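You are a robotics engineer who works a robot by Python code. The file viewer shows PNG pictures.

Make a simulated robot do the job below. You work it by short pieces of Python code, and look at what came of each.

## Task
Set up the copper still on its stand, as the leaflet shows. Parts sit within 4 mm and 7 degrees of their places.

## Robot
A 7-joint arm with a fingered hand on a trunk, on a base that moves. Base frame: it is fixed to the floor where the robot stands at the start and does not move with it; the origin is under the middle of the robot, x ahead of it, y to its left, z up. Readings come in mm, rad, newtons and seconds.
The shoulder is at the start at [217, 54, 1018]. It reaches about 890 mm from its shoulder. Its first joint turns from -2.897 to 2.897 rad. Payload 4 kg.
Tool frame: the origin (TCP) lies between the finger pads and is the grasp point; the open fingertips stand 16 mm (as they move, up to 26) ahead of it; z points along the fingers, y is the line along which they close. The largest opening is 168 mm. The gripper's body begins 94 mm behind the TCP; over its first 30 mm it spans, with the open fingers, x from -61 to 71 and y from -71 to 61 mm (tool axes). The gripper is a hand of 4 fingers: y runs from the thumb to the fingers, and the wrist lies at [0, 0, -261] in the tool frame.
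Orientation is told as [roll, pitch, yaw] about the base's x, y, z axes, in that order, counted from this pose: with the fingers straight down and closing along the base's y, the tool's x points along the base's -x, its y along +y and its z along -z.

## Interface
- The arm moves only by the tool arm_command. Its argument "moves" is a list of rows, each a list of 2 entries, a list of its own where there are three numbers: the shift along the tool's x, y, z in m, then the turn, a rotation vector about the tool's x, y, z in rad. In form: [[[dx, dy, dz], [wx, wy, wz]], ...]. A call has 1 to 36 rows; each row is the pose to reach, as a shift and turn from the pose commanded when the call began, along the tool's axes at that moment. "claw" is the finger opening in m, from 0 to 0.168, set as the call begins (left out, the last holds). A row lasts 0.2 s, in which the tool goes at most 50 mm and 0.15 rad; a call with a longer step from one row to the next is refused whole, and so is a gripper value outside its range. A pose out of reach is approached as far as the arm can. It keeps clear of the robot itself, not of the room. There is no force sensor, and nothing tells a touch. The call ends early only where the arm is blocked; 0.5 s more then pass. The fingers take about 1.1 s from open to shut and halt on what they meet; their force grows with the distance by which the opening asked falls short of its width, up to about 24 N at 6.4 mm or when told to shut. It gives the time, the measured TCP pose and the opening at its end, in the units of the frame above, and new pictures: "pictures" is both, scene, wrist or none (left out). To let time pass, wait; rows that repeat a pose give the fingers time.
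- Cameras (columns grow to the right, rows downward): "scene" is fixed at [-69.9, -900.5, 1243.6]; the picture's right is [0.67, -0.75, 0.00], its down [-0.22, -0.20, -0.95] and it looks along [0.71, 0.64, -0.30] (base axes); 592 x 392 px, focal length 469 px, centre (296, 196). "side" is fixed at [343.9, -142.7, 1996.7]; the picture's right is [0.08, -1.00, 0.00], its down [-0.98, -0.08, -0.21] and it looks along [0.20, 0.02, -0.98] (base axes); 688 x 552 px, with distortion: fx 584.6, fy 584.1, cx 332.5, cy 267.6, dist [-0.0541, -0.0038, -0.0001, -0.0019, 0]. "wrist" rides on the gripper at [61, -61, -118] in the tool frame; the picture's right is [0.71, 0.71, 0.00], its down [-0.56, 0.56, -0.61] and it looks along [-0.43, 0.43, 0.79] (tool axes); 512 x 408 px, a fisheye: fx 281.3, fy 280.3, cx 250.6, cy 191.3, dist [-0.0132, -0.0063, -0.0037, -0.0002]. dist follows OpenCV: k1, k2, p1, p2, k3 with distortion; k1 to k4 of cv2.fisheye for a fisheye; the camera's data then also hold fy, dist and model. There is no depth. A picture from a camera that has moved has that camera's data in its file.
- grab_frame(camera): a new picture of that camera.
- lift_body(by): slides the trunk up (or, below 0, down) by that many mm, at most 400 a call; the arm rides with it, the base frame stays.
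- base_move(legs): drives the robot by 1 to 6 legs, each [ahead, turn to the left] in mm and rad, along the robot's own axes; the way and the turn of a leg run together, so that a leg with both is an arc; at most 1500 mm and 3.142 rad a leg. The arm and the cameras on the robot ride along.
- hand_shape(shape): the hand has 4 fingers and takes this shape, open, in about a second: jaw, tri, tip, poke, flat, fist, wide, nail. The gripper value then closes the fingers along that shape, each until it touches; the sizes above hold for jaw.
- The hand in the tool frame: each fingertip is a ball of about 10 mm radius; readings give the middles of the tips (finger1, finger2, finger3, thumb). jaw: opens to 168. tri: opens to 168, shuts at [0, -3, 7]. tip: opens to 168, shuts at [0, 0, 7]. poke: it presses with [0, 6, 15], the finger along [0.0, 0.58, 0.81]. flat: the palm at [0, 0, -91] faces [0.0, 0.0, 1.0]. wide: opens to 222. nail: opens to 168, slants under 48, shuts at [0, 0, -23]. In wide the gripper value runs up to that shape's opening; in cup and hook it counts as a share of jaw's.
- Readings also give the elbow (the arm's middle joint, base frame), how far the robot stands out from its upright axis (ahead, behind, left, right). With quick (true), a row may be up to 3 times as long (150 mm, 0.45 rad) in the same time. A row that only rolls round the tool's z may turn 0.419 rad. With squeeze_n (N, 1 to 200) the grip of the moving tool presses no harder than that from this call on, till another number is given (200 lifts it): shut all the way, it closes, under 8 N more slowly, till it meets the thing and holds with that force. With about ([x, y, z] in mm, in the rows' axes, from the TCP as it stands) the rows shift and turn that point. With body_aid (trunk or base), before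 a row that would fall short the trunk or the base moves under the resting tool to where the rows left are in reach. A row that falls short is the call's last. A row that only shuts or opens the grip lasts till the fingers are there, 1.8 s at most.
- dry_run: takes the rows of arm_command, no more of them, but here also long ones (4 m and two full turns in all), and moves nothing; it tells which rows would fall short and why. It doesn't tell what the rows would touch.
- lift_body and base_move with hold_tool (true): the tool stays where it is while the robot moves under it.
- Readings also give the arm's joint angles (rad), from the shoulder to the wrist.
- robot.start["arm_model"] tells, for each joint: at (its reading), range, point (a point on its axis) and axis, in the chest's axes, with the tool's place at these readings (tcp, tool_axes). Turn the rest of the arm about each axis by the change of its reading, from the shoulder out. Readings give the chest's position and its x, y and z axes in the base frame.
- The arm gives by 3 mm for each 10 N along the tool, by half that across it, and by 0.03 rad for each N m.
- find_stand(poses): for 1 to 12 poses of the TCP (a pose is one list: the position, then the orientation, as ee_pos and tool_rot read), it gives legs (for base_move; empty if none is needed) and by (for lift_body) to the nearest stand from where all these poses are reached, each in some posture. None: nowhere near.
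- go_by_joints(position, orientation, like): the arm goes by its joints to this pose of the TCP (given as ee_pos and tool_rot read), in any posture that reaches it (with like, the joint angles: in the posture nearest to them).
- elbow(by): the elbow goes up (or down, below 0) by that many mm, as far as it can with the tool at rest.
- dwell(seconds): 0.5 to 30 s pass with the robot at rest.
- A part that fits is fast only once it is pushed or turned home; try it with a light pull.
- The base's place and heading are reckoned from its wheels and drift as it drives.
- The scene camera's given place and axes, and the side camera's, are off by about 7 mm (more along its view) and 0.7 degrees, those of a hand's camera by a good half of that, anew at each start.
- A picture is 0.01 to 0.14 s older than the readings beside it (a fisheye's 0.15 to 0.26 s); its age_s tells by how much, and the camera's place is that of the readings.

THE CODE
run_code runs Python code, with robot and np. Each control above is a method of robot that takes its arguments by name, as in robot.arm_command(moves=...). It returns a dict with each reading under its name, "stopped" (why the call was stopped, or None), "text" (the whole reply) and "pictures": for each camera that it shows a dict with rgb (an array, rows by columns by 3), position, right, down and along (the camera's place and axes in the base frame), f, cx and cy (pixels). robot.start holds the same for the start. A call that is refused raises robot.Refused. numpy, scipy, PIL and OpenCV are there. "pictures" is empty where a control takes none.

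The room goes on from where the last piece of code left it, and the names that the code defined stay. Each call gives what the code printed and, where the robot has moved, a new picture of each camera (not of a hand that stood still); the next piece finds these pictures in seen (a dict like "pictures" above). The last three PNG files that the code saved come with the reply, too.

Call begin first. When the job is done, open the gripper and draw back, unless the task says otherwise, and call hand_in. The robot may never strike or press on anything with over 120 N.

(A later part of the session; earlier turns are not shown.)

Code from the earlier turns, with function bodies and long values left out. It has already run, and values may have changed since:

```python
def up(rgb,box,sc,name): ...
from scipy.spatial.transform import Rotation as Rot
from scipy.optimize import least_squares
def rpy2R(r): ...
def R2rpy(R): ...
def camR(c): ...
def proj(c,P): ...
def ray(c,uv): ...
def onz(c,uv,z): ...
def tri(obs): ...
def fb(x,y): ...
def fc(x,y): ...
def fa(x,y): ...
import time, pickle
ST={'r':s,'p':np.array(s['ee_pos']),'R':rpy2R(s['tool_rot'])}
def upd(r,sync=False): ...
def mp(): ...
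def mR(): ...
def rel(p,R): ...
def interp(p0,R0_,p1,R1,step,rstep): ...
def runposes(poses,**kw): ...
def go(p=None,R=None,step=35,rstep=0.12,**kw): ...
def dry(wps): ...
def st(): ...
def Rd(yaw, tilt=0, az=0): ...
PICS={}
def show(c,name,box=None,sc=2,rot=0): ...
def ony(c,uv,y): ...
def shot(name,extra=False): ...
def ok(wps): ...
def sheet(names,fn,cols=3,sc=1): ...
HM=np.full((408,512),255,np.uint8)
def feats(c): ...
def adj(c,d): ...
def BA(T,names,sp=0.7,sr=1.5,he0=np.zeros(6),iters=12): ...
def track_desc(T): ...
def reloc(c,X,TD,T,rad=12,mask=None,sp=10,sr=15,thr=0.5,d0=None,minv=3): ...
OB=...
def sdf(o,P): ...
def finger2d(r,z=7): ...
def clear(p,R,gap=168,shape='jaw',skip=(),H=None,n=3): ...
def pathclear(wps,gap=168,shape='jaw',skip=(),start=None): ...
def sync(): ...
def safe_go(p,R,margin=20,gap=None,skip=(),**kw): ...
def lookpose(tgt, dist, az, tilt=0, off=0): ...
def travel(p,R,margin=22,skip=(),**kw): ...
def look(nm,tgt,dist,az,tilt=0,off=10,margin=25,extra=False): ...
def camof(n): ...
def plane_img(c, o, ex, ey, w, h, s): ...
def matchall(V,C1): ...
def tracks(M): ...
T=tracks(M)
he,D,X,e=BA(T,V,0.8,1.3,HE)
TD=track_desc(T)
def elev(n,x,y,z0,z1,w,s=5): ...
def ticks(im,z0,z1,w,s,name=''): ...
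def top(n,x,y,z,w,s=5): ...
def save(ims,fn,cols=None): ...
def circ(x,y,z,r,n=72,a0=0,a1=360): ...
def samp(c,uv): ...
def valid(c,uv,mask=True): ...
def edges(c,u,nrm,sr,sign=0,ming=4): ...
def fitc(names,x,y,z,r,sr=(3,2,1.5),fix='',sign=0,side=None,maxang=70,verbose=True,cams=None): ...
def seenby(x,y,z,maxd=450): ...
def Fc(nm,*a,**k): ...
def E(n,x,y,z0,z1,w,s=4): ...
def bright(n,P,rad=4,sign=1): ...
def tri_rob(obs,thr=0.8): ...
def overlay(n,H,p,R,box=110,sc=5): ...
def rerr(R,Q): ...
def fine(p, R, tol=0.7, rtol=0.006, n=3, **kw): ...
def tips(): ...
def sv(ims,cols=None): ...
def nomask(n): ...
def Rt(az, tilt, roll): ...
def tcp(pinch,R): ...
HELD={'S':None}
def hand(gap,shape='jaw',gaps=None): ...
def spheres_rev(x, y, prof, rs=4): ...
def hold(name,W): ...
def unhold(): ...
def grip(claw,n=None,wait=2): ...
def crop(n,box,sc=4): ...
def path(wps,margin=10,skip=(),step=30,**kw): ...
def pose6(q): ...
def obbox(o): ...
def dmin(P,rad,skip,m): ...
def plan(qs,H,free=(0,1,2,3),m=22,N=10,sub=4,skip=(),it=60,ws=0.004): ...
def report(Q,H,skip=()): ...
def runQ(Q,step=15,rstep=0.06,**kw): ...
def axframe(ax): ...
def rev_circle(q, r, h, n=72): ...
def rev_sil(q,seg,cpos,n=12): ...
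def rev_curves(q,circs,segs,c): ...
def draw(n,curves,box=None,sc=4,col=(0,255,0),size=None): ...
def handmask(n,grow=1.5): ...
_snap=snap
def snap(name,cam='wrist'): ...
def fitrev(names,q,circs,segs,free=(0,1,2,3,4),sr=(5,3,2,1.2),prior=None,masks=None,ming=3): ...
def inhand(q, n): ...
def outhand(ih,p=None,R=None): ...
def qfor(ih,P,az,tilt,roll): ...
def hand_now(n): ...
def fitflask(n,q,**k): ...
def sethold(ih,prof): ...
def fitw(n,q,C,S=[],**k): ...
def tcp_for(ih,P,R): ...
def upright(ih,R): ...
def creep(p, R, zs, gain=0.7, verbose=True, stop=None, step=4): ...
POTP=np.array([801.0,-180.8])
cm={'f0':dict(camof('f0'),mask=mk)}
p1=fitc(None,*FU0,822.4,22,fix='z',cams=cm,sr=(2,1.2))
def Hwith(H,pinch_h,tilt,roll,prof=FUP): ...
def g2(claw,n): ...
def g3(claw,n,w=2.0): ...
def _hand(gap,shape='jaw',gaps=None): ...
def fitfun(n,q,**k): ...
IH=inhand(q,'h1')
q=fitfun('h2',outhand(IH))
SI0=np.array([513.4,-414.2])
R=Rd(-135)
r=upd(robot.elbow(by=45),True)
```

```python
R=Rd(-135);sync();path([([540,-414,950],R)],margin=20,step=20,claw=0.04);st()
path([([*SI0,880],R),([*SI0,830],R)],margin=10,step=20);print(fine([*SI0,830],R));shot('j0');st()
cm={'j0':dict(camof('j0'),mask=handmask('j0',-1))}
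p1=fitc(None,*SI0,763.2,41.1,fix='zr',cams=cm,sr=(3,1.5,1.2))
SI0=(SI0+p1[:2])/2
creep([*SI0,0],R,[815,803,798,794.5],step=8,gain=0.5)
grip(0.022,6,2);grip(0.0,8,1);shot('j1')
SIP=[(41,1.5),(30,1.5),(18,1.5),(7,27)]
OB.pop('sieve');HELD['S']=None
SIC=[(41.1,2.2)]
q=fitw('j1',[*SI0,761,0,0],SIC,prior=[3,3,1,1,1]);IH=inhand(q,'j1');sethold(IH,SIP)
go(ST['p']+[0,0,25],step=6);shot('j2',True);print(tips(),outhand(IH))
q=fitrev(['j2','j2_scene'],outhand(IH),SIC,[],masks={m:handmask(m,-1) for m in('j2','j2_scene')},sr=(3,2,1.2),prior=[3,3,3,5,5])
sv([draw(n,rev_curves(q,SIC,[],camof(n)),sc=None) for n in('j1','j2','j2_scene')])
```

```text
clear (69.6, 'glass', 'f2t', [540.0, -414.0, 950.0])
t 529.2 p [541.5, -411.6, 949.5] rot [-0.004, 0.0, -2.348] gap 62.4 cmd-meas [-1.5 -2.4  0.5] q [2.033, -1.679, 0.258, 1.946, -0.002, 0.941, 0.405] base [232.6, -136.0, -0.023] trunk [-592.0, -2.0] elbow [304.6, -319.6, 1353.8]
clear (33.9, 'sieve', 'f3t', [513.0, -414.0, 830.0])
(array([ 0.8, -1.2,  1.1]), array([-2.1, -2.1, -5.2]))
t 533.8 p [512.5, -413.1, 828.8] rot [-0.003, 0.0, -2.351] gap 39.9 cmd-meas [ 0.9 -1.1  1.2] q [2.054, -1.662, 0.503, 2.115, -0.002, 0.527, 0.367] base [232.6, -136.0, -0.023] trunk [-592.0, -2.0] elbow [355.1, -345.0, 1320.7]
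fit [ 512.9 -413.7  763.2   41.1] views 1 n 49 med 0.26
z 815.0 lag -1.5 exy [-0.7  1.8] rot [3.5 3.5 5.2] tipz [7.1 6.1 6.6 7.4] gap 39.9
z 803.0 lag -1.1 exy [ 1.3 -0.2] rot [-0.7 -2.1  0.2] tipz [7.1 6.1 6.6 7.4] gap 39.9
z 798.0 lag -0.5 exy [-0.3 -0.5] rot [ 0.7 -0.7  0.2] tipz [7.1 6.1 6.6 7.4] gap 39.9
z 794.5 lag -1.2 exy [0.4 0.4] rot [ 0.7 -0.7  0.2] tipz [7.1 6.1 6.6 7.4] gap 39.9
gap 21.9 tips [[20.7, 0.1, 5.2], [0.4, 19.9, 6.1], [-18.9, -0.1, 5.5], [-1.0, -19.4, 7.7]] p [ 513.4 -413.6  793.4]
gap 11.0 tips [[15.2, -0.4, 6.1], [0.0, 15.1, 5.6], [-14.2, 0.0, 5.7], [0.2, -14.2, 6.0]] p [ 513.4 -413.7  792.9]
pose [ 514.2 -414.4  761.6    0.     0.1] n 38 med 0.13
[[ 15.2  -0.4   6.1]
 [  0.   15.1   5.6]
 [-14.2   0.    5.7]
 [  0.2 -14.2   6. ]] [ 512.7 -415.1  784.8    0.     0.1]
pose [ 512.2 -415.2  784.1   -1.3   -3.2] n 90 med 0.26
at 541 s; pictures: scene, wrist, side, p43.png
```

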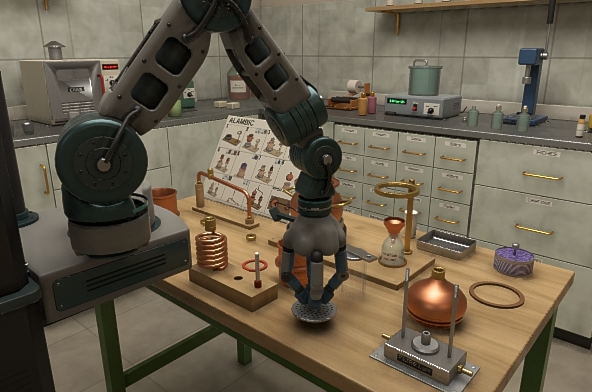

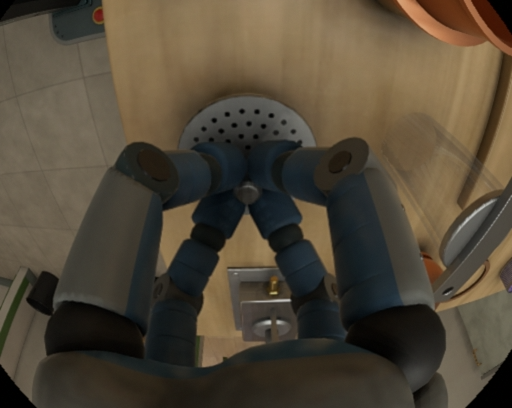

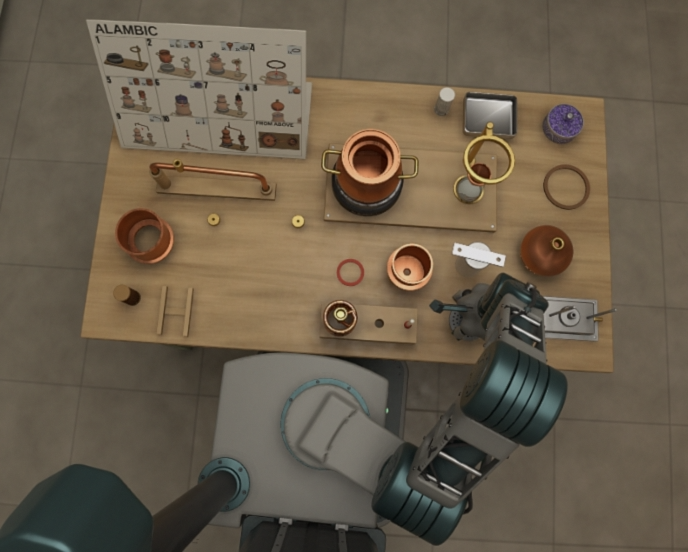

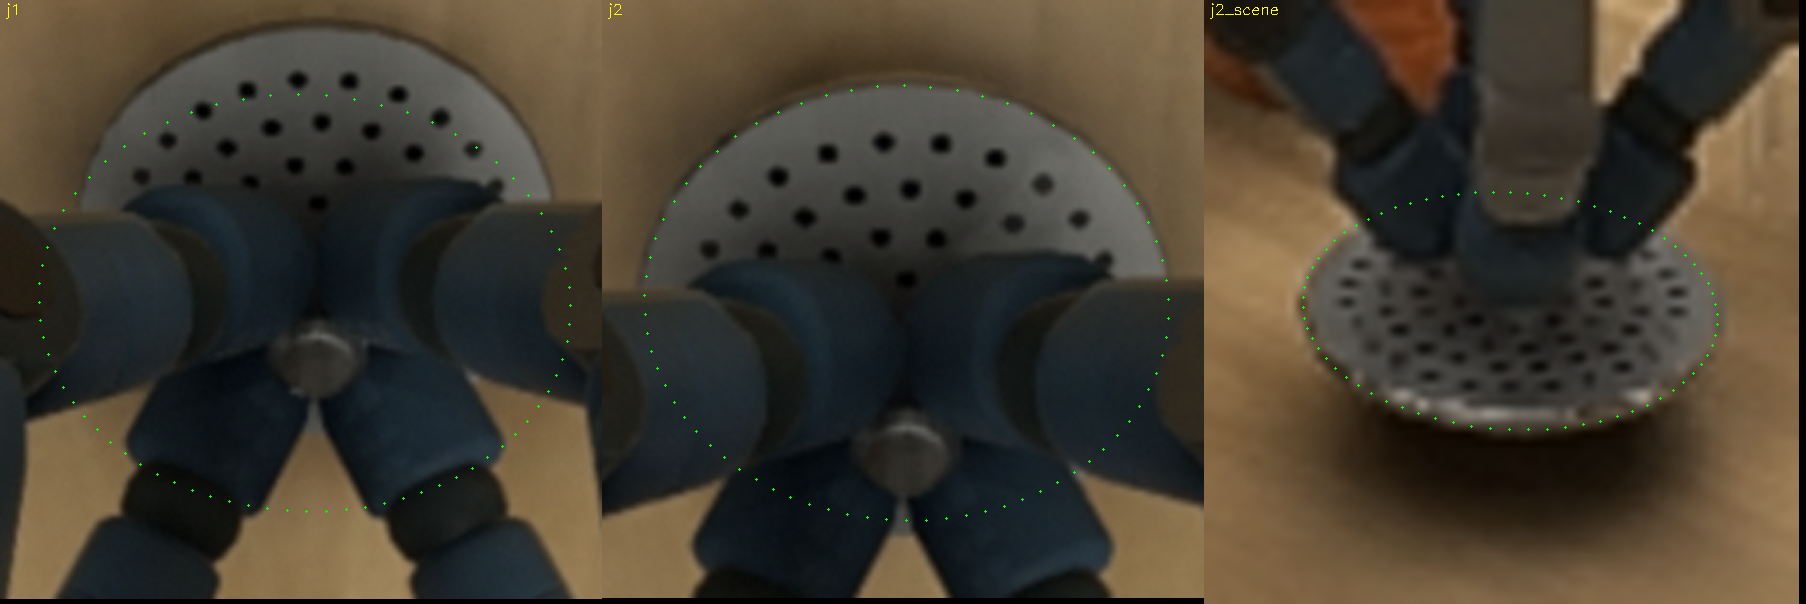

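```python
IH=(np.array([0.2,0.3,32.2]),np.array([0,0,-1.]));sethold(IH,SIP)
R=Rd(-90);pt=tcp_for(IH,[*POTP,904.3],R)
path([([*SI0,950],Rd(-135)),([640,-320,1020],Rd(-110)),(pt+[0,0,80],R),(pt+[0,0,45],R)],margin=8,step=25)
print(fine(pt+[0,0,45],R));creep(pt,R,pt[2]+np.array([38,32]));shot('j3',True)
q=fitrev(['j3','j3_scene'],outhand(IH),SIC,[],masks={m:handmask(m,-1) for m in('j3','j3_scene')},sr=(2,1.5,1.2),prior=[2,2,1,2,2]);print(outhand(IH))
PC=[circ(*POTP,926,44.7),circ(*POTP,929,57)]
sv([draw(n,rev_curves(q,SIC,[],camof(n))+PC,sc=None) for n in('j3','j3_scene')])
```

```text
clear (17.8, 'pot', 'held', [801.0, -181.0, 982.0])
(array([0.2, 2.4, 0.2]), array([5. , 4. , 5.2]))
z 974.5 lag -1.1 exy [0.5 1. ] rot [-5.  -4.  -4.2] tipz [6.1 5.6 5.7 7. ] gap 10.8
z 968.5 lag 0.8 exy [-1.1 -0.2] rot [ 1.  -2.   4.8] tipz [6.1 5.6 5.7 7. ] gap 10.8
pose [ 801.5 -180.4  934.8   -0.4   -1.5] n 106 med 0.40
[ 800.1 -181.5  937.3   -0.2   -0.1]
at 551 s; pictures: scene, wrist, side, p44.png
```

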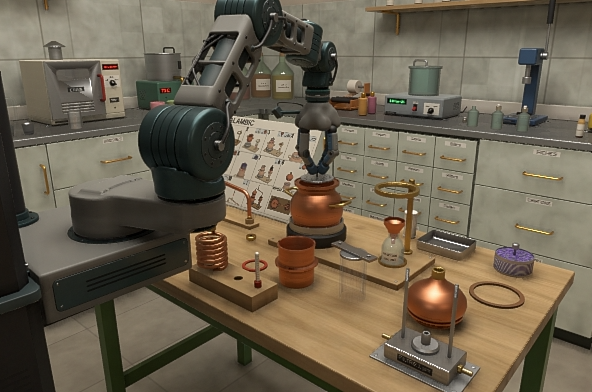

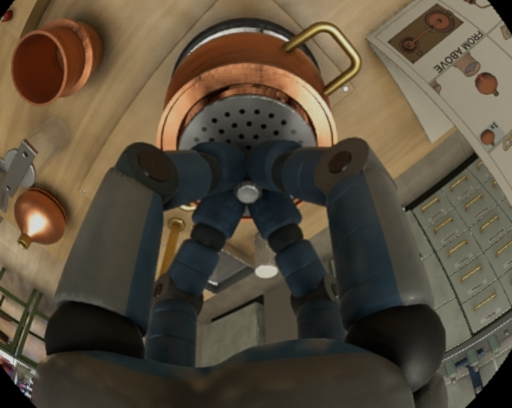

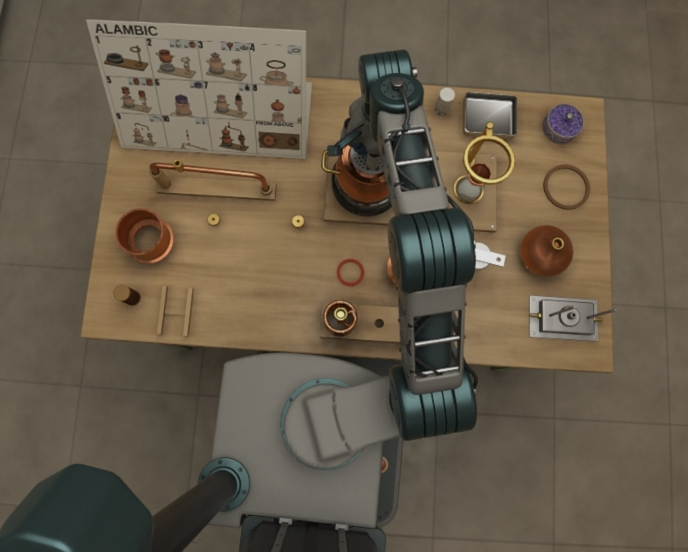

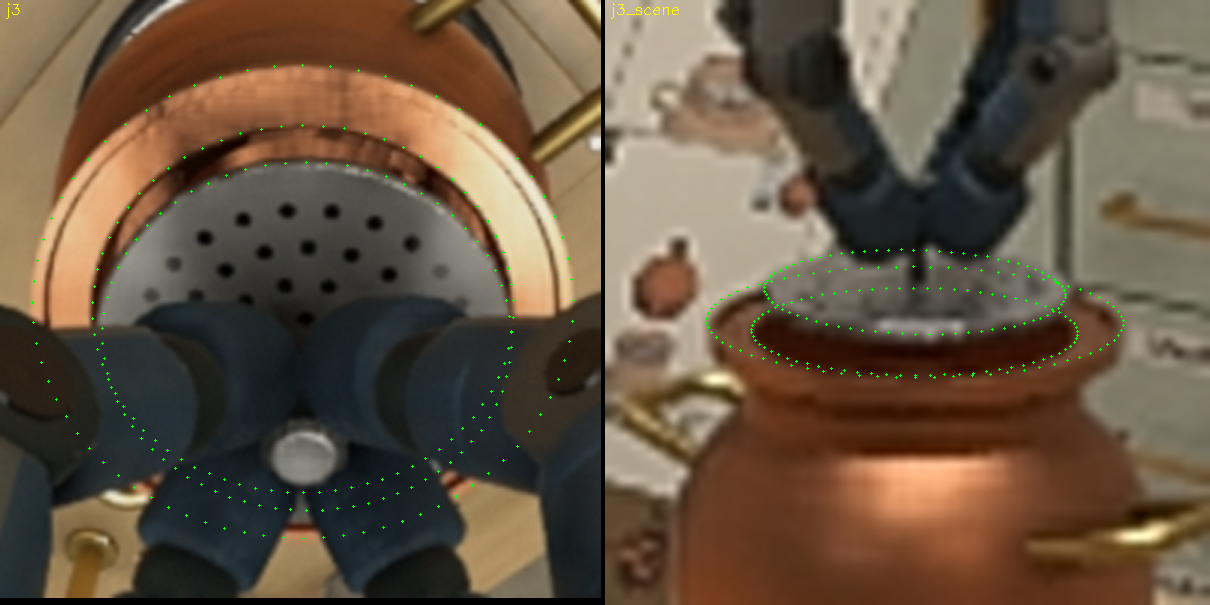

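```python
pt=pt+[-0.5,-0.3,0]
lag=creep(pt,R,pt[2]+np.array([26,20,14,8,4,2,0,-2,-3.5]),gain=0.5,stop=2.6)
shot('j4');print(outhand(IH))
sv([draw('j4',PC,sc=None)])
```

```text
z 962.5 lag -0.7 exy [1.2 1.2] rot [ 1.  -4.   3.8] tipz [6.1 5.6 5.7 7. ] gap 10.8
z 956.5 lag -1.2 exy [ 1.6 -1. ] rot [ 1.  -4.   3.8] tipz [6.1 5.6 5.7 7.4] gap 10.8
z 950.5 lag 0.7 exy [ 0.  -0.7] rot [-4.   4.  -5.2] tipz [6.1 5.6 5.7 7.4] gap 10.7
z 944.5 lag -0.8 exy [1.5 0.1] rot [ 7.   1.  -5.2] tipz [6.1 5.6 5.7 7.4] gap 10.7
z 940.5 lag 0.5 exy [0.  1.7] rot [ 0.  -3.   4.8] tipz [6.1 5.6 5.7 7.4] gap 10.7
z 938.5 lag -0.2 exy [-1.6 -0.4] rot [ 0.  -3.   4.8] tipz [6.1 5.6 5.7 7.1] gap 10.8
z 936.5 lag 1.5 exy [-0.2 -1.5] rot [-3.   3.  -5.2] tipz [6.1 5.6 5.7 7.1] gap 10.7
z 934.5 lag 1.1 exy [ 0.2 -0.7] rot [-3.   1.  -5.2] tipz [6.1 5.6 5.7 5.9] gap 10.8
z 933.0 lag 2.5 exy [ 0.3 -0.6] rot [-3.   1.   0.8] tipz [6.1 5.6 5.7 5.9] gap 10.8
[ 800.8 -181.8  903.3    0.1    0.2]
at 559 s; pictures: scene, wrist, side, p45.png
```

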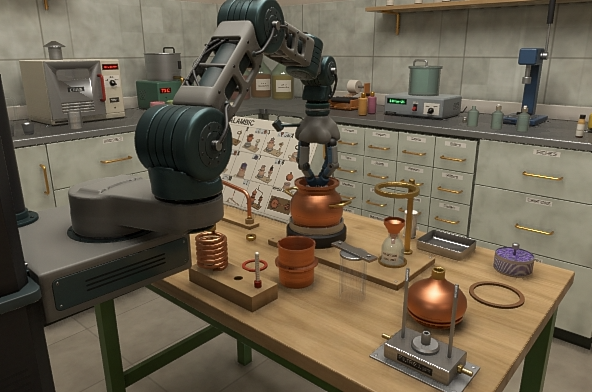

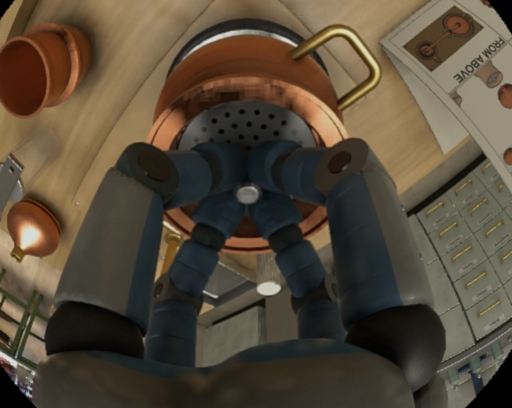

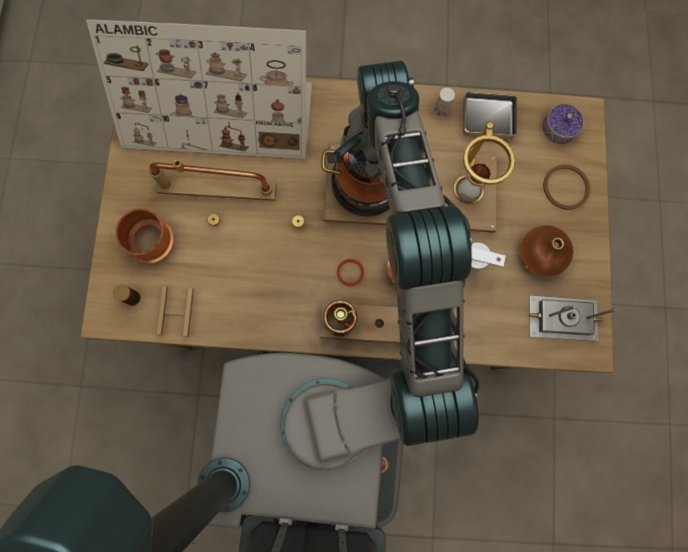

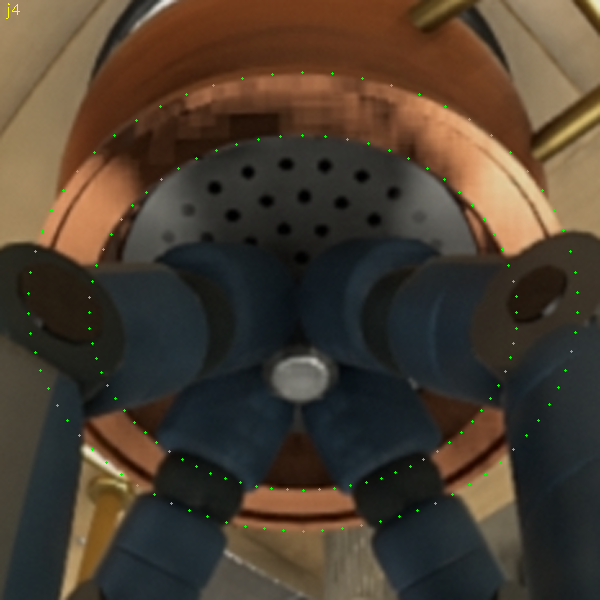

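```python
go(ST['p']+[0,0,2],step=3);grip(0.028,None,3);unhold();sync()
go(ST['p']+[0,0,20],step=6);go(ST['p']+[0,0,50],step=15,claw=0.168)
OB['pot'].append(('cyl',*POTP,7,900,937))
p,R=lookpose([*POTP,915],230,-45,-20,10);travel(p,R);shot('j5')
p,R=lookpose([*POTP,915],230,-135,-15,12);travel(p,R);shot('j6')
for n in('j5','j6'): fitc([n],*POTP,926,44.7,fix='z',sr=(2,1.2));fitc([n],*POTP,906.5,41.1,fix='z',side='far',sr=(2,1.2))
fitc(['j5','j6'],*POTP,906.5,41.1,side='far',sr=(2,1.2))
sv([top(n,*POTP,906.5,140,4) for n in('j5','j6')]);st()
```

```text
gap 28.9 tips [[22.8, -0.3, 6.1], [0.2, 23.6, 5.6], [-23.7, -0.4, 6.0], [0.2, -22.6, 6.5]] p [ 801.3 -181.3  934.1]
fit [ 801.1 -181.3  926.    44.7] views 1 n 71 med 0.07
fit [ 802.1 -181.2  906.5   41.9] views 1 n 71 med 0.14
fit [ 801.1 -180.7  926.    44.6] views 1 n 72 med 0.07
fit [ 801.5 -181.3  906.5   41.4] views 1 n 59 med 0.20
fit [ 802.  -181.   907.7   41.5] views 2 n 129 med 0.25
t 568.9 p [796.9, -186.8, 1003.4] rot [-0.191, 0.178, 3.125] gap 168.1 cmd-meas [-2.5 -0.6  1.1] q [0.264, -0.024, 0.035, 2.075, -0.36, 0.874, 1.604] base [232.6, -136.0, -0.023] trunk [-592.0, -2.0] elbow [493.5, -192.3, 1368.5]
at 569 s; pictures: scene, wrist, side, p46.png
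```

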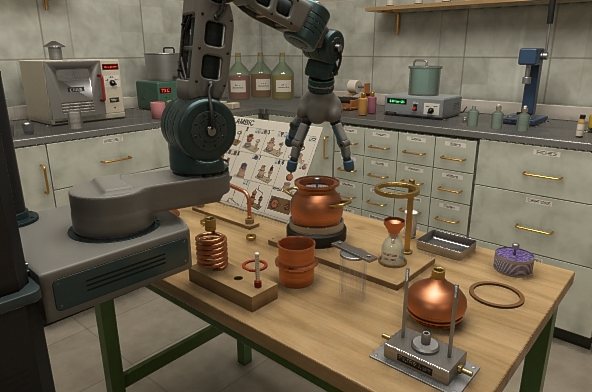

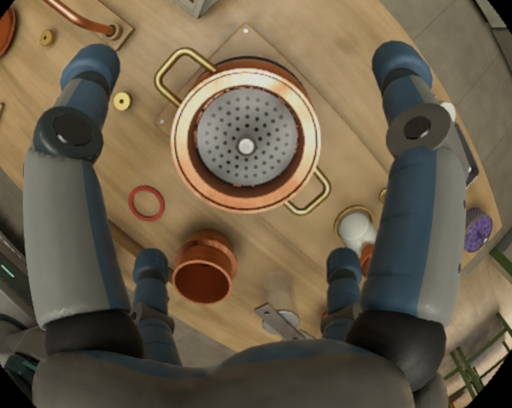

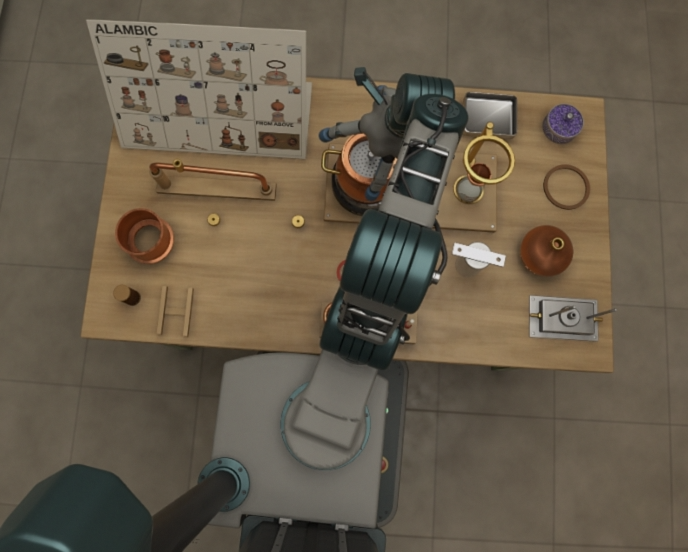

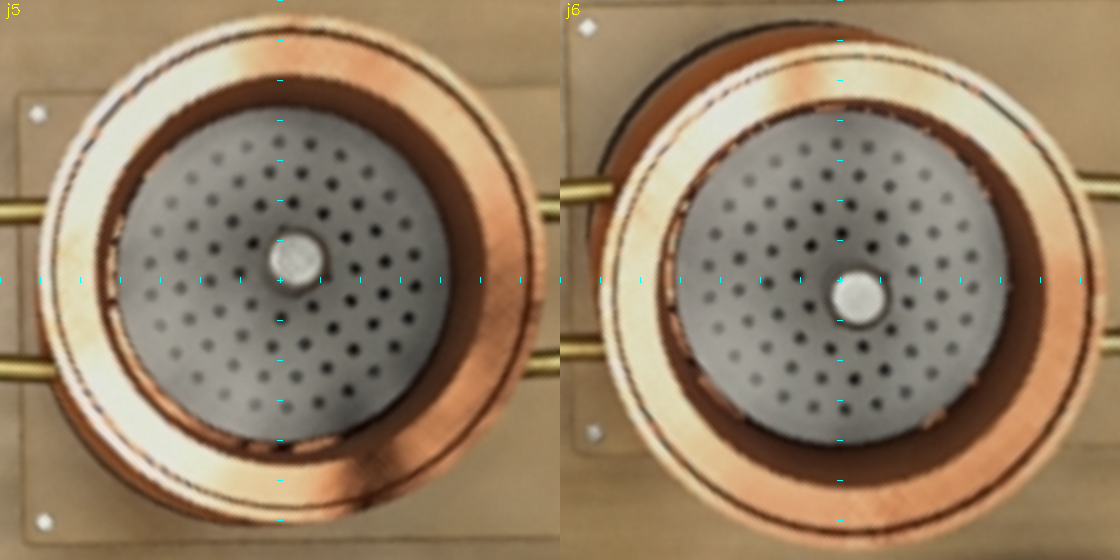

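```python
sync();path([([720,-170,1100],Rd(-135)),([640,-140,1150],Rd(-70))],margin=20);st()
pickle.dump({k:{kk:vv for kk,vv in v.items() if kk!='_f'} for k,v in PICS.items()},open('pics.pkl','wb'))
r=upd(robot.base_move(legs=[[-130,0]]),True);print(r['robot x, y, heading'],r['stands out'])
h=r['robot x, y, heading'][2]
r=upd(robot.base_move(legs=[[0,-np.pi/2-h],[196,0],[0,np.pi/2]]),True);print(r['robot x, y, heading'],r['stands out'])
```

```text
clear (58.8, 'pot', 'f2t', [791.0, -186.0, 1010.0])
t 573.1 p [639.7, -140.8, 1150.3] rot [0.003, -0.001, -1.215] gap 168.1 cmd-meas [ 0.3  0.8 -0.3] q [0.33, -0.621, -0.463, 1.976, 0.014, 1.623, -0.103] base [232.6, -136.0, -0.023] trunk [-592.0, -2.0] elbow [363.6, -216.9, 1358.1]
[93.6, -130.1, -0.025] [510.0, 264.0, 267.0, 267.0]
[96.7, -322.5, -0.05] [511.0, 261.0, 267.0, 267.0]
at 584 s; pictures: scene, wrist, side
```

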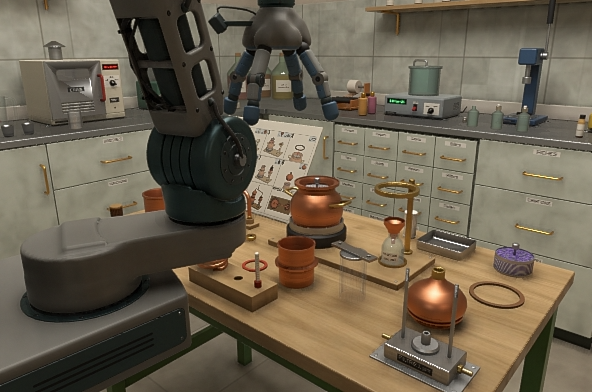

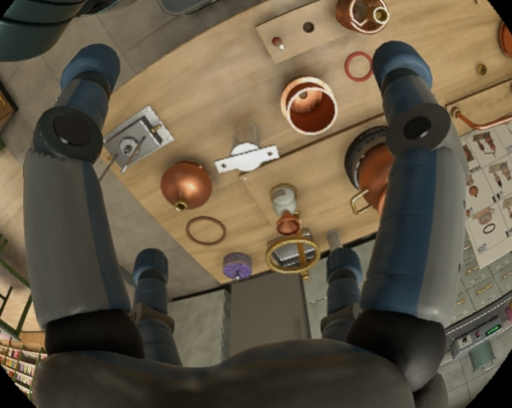

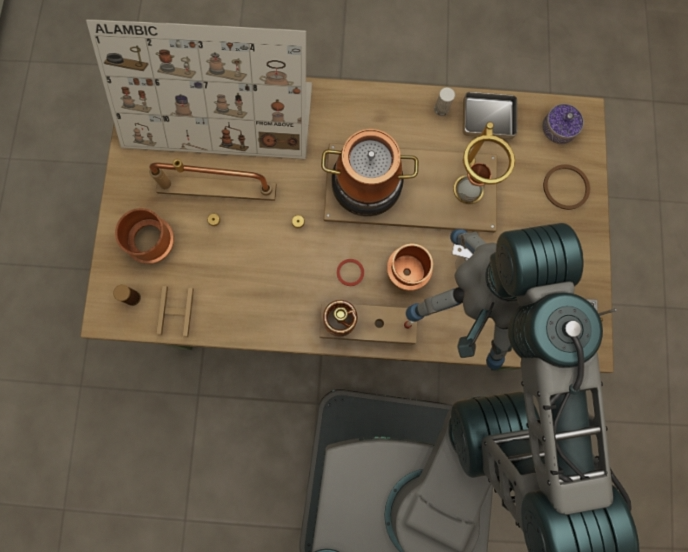

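```python
print('leg',onz(camof('S0'),(497,369),0),onz(camof('S0'),(497,369),400),onz(camof('S0'),(497,369),700))
r=upd(robot.base_move(legs=[[0,0.04],[138,0]]),True);print(r['robot x, y, heading'],r['stands out'],r['chest position'])
OB['chest']=[('box',(100,-440,845),(418,-80,945))]
KS=[]
for i,(p,R) in enumerate([([690,-300,1110],Rd(-45,-10)),([720,-100,1100],Rd(-45,-5)),([800,-250,1080],Rd(-135)),([780,-500,1080],Rd(-100,0)),([800,-400,1090],Rd(0))]):
    travel(p,R,margin=40);shot(f'k{i}');KS.append(f'k{i}')
    dd,mm,e=reloc(camof(f'k{i}'),X,TD,T,16,mask=HM,sp=30,sr=60,minv=3);c=camof(f'k{i}')
    print(i,'dp',camR(c).T@dd[:3],'dr',camR(c).T@dd[3:],len(mm),np.median(e))
st()
```

```text
leg [ 462.4 -698.4    0. ] [ 439.4 -586.9  400. ] [ 422.2 -503.3  700. ]
[231.2, -324.2, -0.015] [511.0, 255.0, 267.0, 267.0] [230.6, -326.3, 1106.9]
0 dp [-3.8 -1.4 -1.3] dr [ 0.8 -0.   0.4] 46 0.4424329974380241
1 dp [-3.8 -0.3 -0.4] dr [1.9 1.  0.2] 121 0.359148348704249
2 dp [-6.1 -1.7 -2.6] dr [-0.3 -1.1  0.3] 18 0.3575903496310822
3 dp [-4.4  0.5 -2.1] dr [-1.3 -2.6  1.6] 18 0.516505870728771
4 dp [-3.1 -0.8 -0.2] dr [2.1 1.8 0. ] 15 0.3728657615108938
t 601.0 p [800.5, -398.9, 1087.9] rot [-0.003, -0.003, 0.0] gap 168.1 cmd-meas [-0.5 -1.1  2.1] q [-0.838, 1.337, 0.508, 1.052, -0.316, 1.578, -1.765] base [231.0, -324.2, -0.015] trunk [-582.0, 8.0] elbow [543.6, -281.3, 1314.3]
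at 601 s; pictures: scene, wrist, side
```

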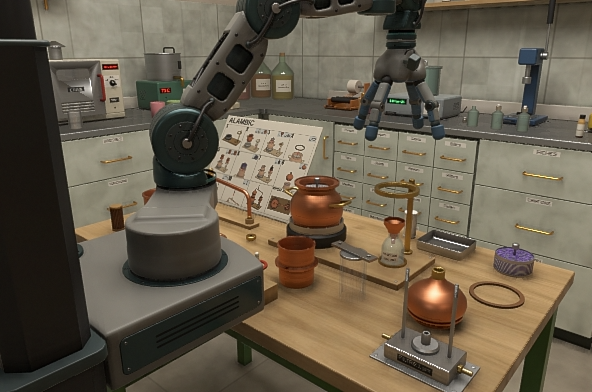

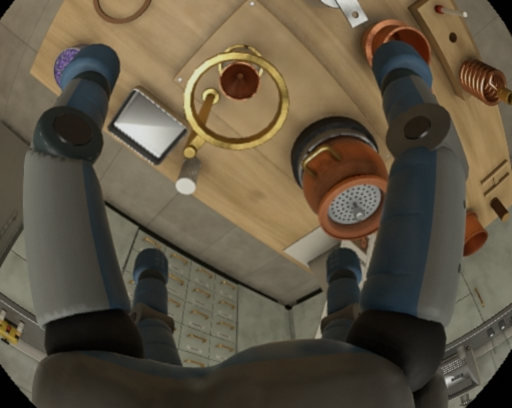

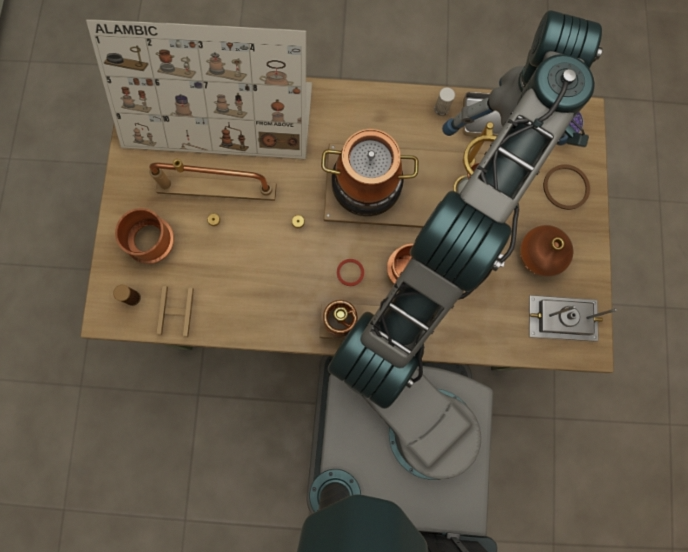

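```python
KNOWN=[(804.0,-406.9,953.9,42.3),(801.0,-180.9,926,44.7),(801.0,-180.9,929.3,56.8),(610.9,-283.5,849.3,37.5),(611,-283.5,849,41.2),(675.3,-575.5,860,11.9),(802.6,-406.5,878,22.1)]
def xf(c,x):
    Rz=Rot.from_rotvec([0,0,x[3]/1000]).as_matrix();c2=dict(c);o=np.array([800,-300,0.])
    c2['position']=Rz@(c['position']-o)+o+x[:3]
    for k in('right','down','along'): c2[k]=Rz@c[k]
    return c2
def drift(names,x0):
    x=np.array(x0,float);cams={n:camof(n) for n in names}
    for s_ in(2.5,1.5,1.2):
        obs=[];pts=[]
        for n,c0 in cams.items():
            c=xf(c0,x)
            for k in KNOWN:
                P=circ(*k);u=proj(c,P);tn=np.roll(u,-1,0)-np.roll(u,1,0);nr=np.c_[tn[:,1],-tn[:,0]];nr/=np.linalg.norm(nr,axis=1)[:,None]
                m=valid(c,u)&((P-c['position'])@c['along']>0)
                if m.sum()<30 or np.linalg.norm(P[0]-c['position'])>480: continue
                off,okk=edges(c,u,nr,s_);m&=okk;obs.append((c0,P[m],(u+off[:,None]*nr)[m],nr[m]))
        f=lambda x:np.concatenate([np.sum((proj(xf(c,x),P)-e)*nr,1) for c,P,e,nr in obs])
        x=least_squares(f,x,loss='cauchy',f_scale=0.5).x
    print(x,len(obs),np.median(np.abs(f(x))));return x
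xd=drift(KS,[-4,-0.7,-1,0])
for n in KS: drift([n],xd)
```

```text
[-3.9  0.1 -0.2  0.5] 25 0.304435664954535
[-4.1 -0.5  0.4 -0.7] 6 0.3058060502185489
[-4.3  0.7  0.9 -0.3] 4 0.22384595247494427
[-3.9  0.1 -0.8  0.3] 6 0.24315284266192133
[-3.7  0.2 -0.1  0.5] 3 0.20487837576160237
[-4.2 -0.3  1.5 -1.6] 6 0.3554686347876006
at 601 s; pictures: none, as the robot has not moved
```

```python
OFF=np.array([-4.0,-0.1,-0.2])
def mp(): return np.array(ST['r']['ee_pos'])+OFF
def upd(r,sync=False):
    ST['r']=r
    if sync or r.get('stopped'):
        ST['p']=mp();ST['R']=mR()
    if r.get('stopped') and not sync: print('STOPPED:',r['stopped'])
    return r
def snap(name,cam='wrist'):
    c=_snap(name,cam);c['tips']=tips();c['shape']=ST['r']['shape']
    if cam=='wrist': c['position']=np.array(c['position'])+OFF
    return c
def st():
    r=ST['r'];print('t',r['time'],'p',mp(),'rot',r['tool_rot'],'gap',r['finger_gap'],'cmd-meas',ST['p']-mp(),'q',r['joint angles'],'trunk',r['trunk travel left (down, up)'])
sync()
GA0=np.array([836.0,-632.6])
for yaw in(-45,-90,-135,0): print(yaw,clear([*GA0,778],Rd(yaw),125,skip=('table',)))
R=Rd(-45)
travel([790,-560,1030],R);go(claw=0.125);path([([*GA0,900],R),([*GA0,815],R)],margin=15,step=20);print(fine([*GA0,815],R));shot('l0');st()
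cm={'l0':dict(camof('l0'),mask=handmask('l0',-1))}
for a in[(765.5,53,'far'),(765.5,44,'near'),(761.3,53,'near'),(761.3,44,'far')]: fitc(None,*GA0,a[0],a[1],fix='z',side=a[2],cams=cm,sr=(2,1.2))
sv([crop('l0',(130,50,370,230),5)])
```

```text
-45 [(38.9, 'dome', 'f1n'), (45.8, 'basket', 'f2n'), (48.1, 'tray', 'f2n')]
-90 [(16.1, 'basket', 'f2n'), (33.9, 'dome', 'f4n'), (71.1, 'board', 'f1n')]
-135 [(38.9, 'dome', 'f4n'), (45.8, 'basket', 'f1n'), (48.1, 'tray', 'f1n')]
0 [(16.1, 'basket', 'f3n'), (33.9, 'dome', 'f1n'), (71.1, 'board', 'f2n')]
clear (36.5, 'table', 'f1t', [836.0, -633.0, 815.0])
(array([-0.1,  0.4,  0.1]), array([ 1.4,  4.2, -2.4]))
t 610.2 p [ 836.1 -633.2  814.6] rot [0.002, -0.004, -0.783] gap 125.2 cmd-meas [-0.1  0.6  0.4] q [-0.37, 1.11, 1.237, 0.754, -0.003, 1.145, -1.532] trunk [-592.0, -3.0]
fit [ 836.9 -632.5  765.5   52.6] views 1 n 51 med 0.11
fit [ 836.9 -632.4  765.5   44.2] views 1 n 23 med 0.09
fit [ 836.5 -632.5  761.3   52.7] views 1 n 21 med 0.09
fit [ 836.8 -632.5  761.3   44. ] views 1 n 47 med 0.10
at 610 s; pictures: scene, wrist, side, p47.png
```

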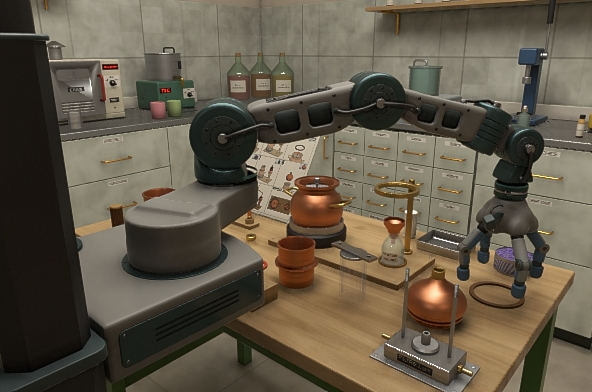

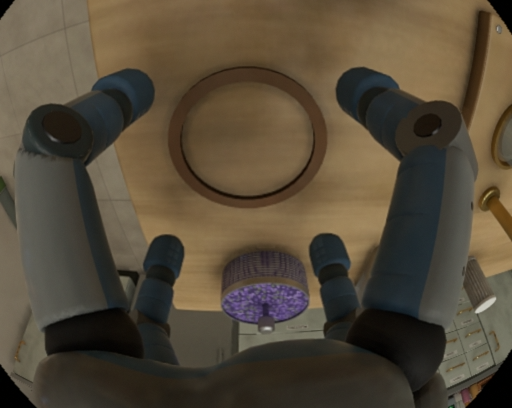

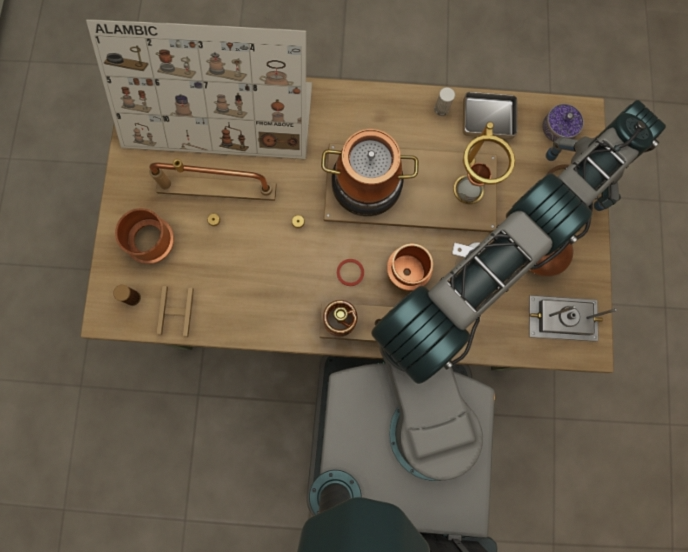

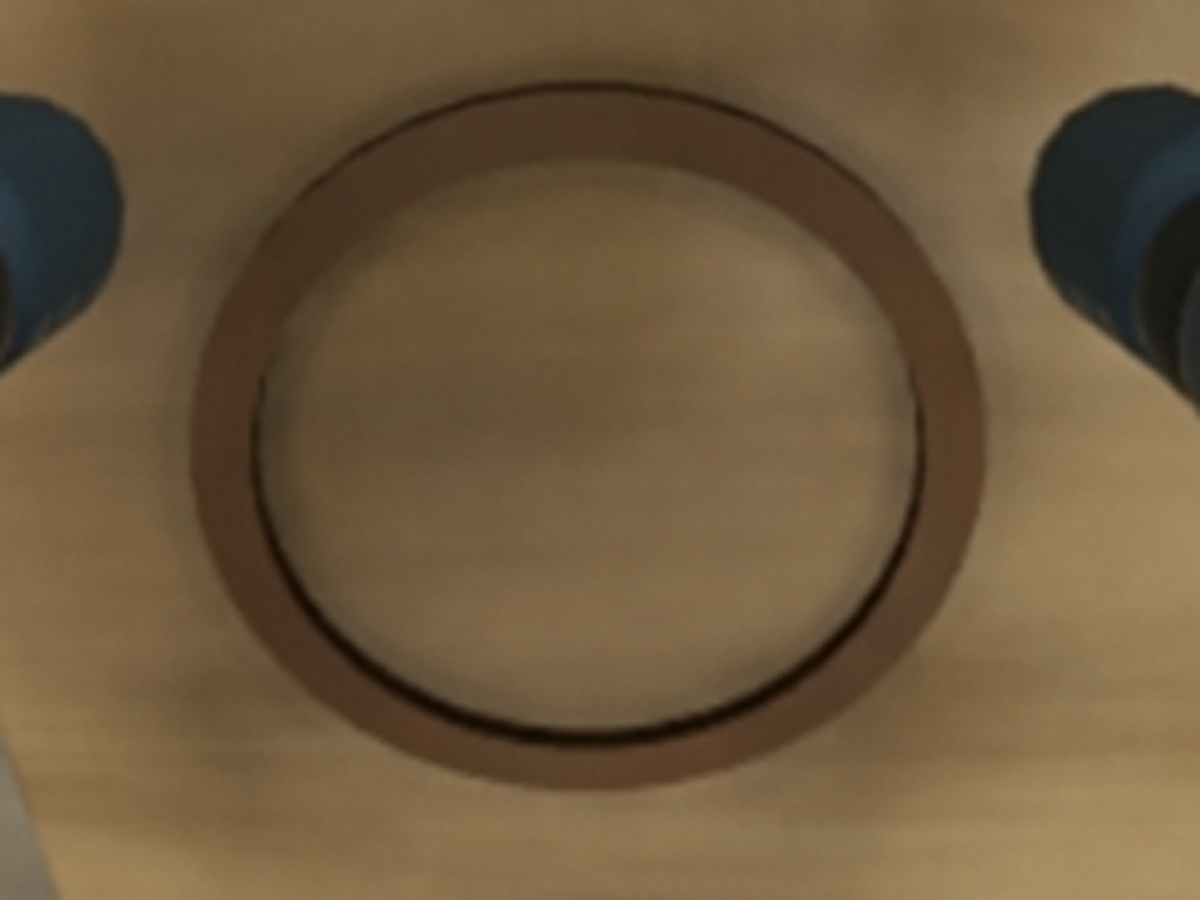

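```python
GA0=np.array([836.6,-632.5]);go(claw=0.116)
creep([*GA0,0],R,[800,790,784,781,779,777.5,776,774.5],gain=0.5,stop=2.0,step=5)
shot('l1',True)
sv([crop('l1',(90,60,410,300),3),E('l1_scene',*GA0,730,820,170,5)])
```

```text
z 800.0 lag 1.8 exy [ 0.3 -1.2] rot [-1.4 -4.2  2.4] tipz [7.2 6.7 7.2 7.1] gap 116.1
z 790.0 lag 0.9 exy [ 0. -2.] rot [-3.5  2.1 -5.6] tipz [7.2 6.7 7.2 7.1] gap 116.1
z 784.0 lag -1.2 exy [-0.2  0.5] rot [-3.5  2.1 -5.6] tipz [7.2 6.7 7.2 7.1] gap 116.1
z 781.0 lag 0.2 exy [0.8 0.5] rot [-3.5  2.1 -5.6] tipz [7.2 6.7 7.2 7.1] gap 116.1
z 779.0 lag 0.3 exy [0.1 1.3] rot [3.5 0.7 1.4] tipz [7.2 6.7 7.2 7.1] gap 116.1
z 777.5 lag -0.1 exy [-1.3 -0.5] rot [3.5 0.7 1.4] tipz [7.2 6.7 7.2 7.1] gap 116.1
z 776.0 lag 0.2 exy [0.7 0.1] rot [3.5 0.7 1.4] tipz [7.2 6.7 7.2 7.1] gap 116.1
z 774.5 lag 1.4 exy [ 0.8 -0.1] rot [1.4 1.4 1.4] tipz [7.2 6.7 7.2 7.1] gap 116.1
at 618 s; pictures: scene, wrist, side, p48.png
```

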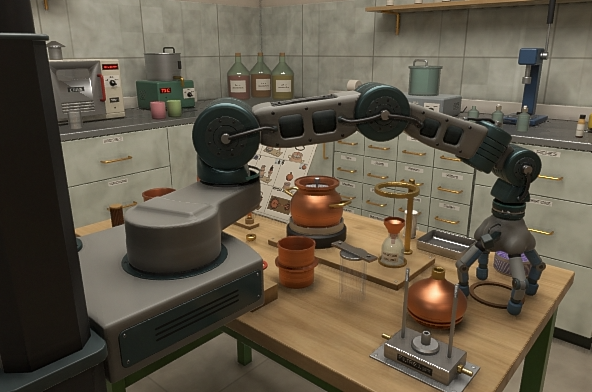

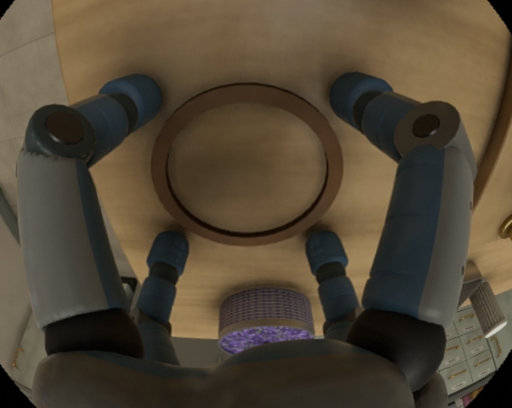

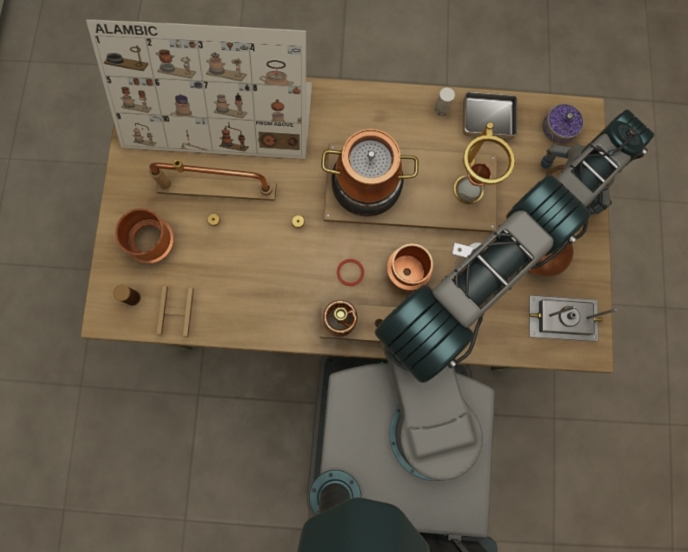

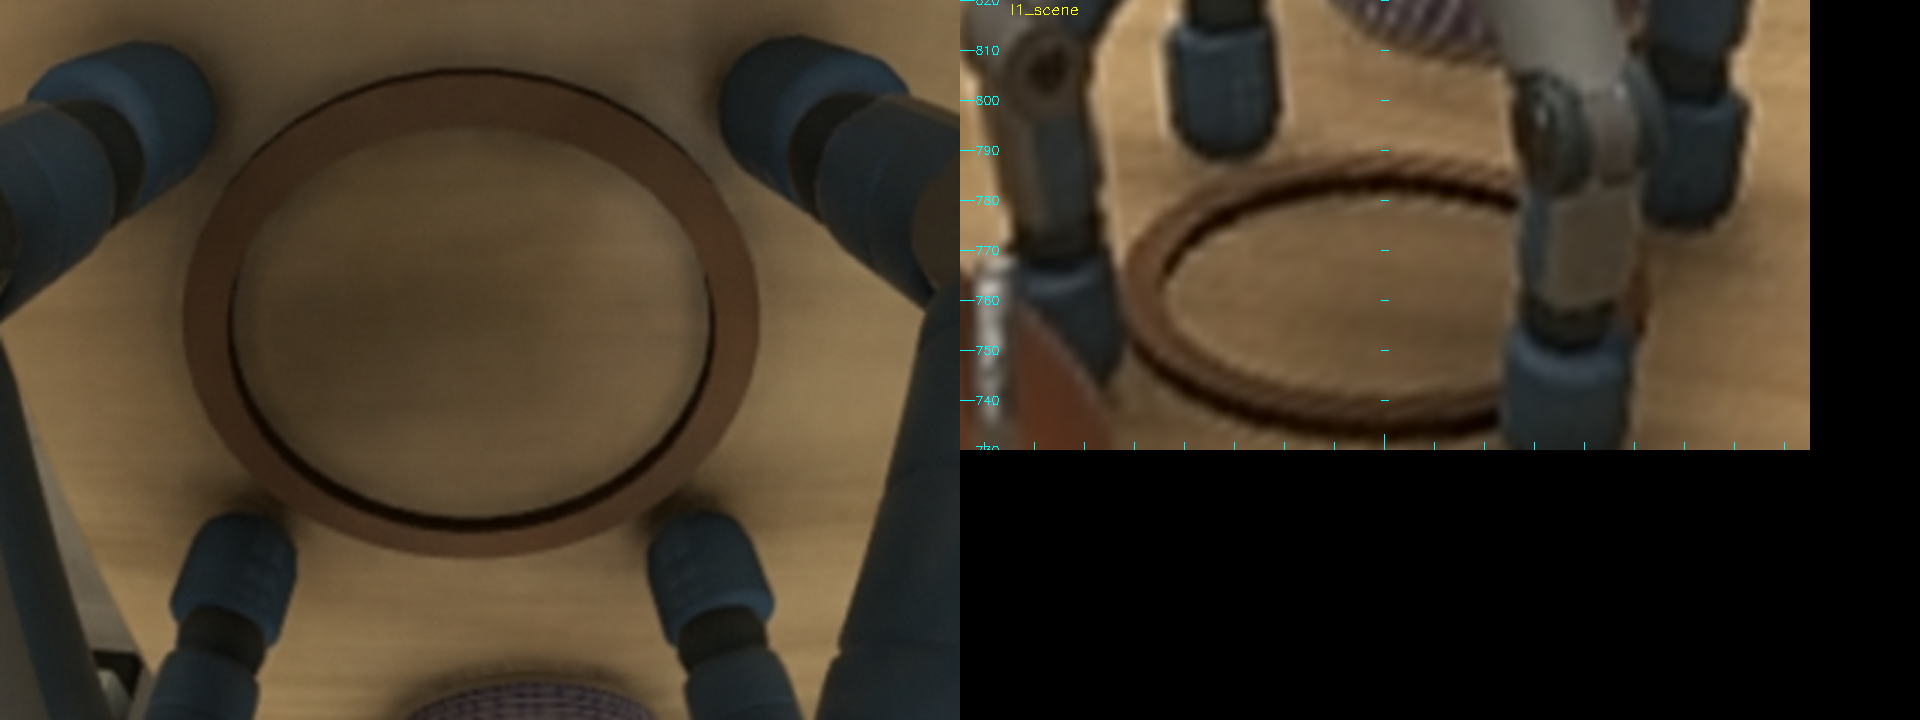

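```python
creep([*GA0,0],R,[773.3],gain=0.0,step=5)
grip(0.0,6,2);shot('l2')
go(ST['p']+[0,0,6],step=2);print(mp(),tips().tolist());go(ST['p']+[0,0,8],step=4);upd(robot.dwell(seconds=1));shot('l3',True);print(mp(),ST['r']['finger_gap'],tips().tolist())
sv([crop('l2',(90,60,410,300),2.5),crop('l3',(90,60,410,300),2.5),E('l3_scene',*GA0,730,820,170,4.7)],2)
```

```text
z 773.3 lag 2.5 exy [ 0.6 -0.1] rot [-0.   1.4  0.4] tipz [7.2 6.7 7.2 7.1] gap 116.1
gap 101.2 tips [[59.8, 0.2, 7.0], [0.1, 60.7, 6.2], [-61.6, -0.3, 5.9], [0.6, -59.9, 7.0]] p [ 834.8 -634.7  777.8]
[ 836.4 -633.6  780.1] [[49.5, -0.3, 5.8], [-0.4, 49.1, 5.7], [-50.6, -0.4, 6.2], [-0.1, -49.1, 5.9]]
[ 837.7 -633.9  787.9] 80.9 [[49.5, -0.3, 5.8], [-0.4, 49.1, 5.7], [-50.6, -0.4, 6.2], [-0.1, -49.1, 5.9]]
at 623 s; pictures: scene, wrist, side, p49.png
```

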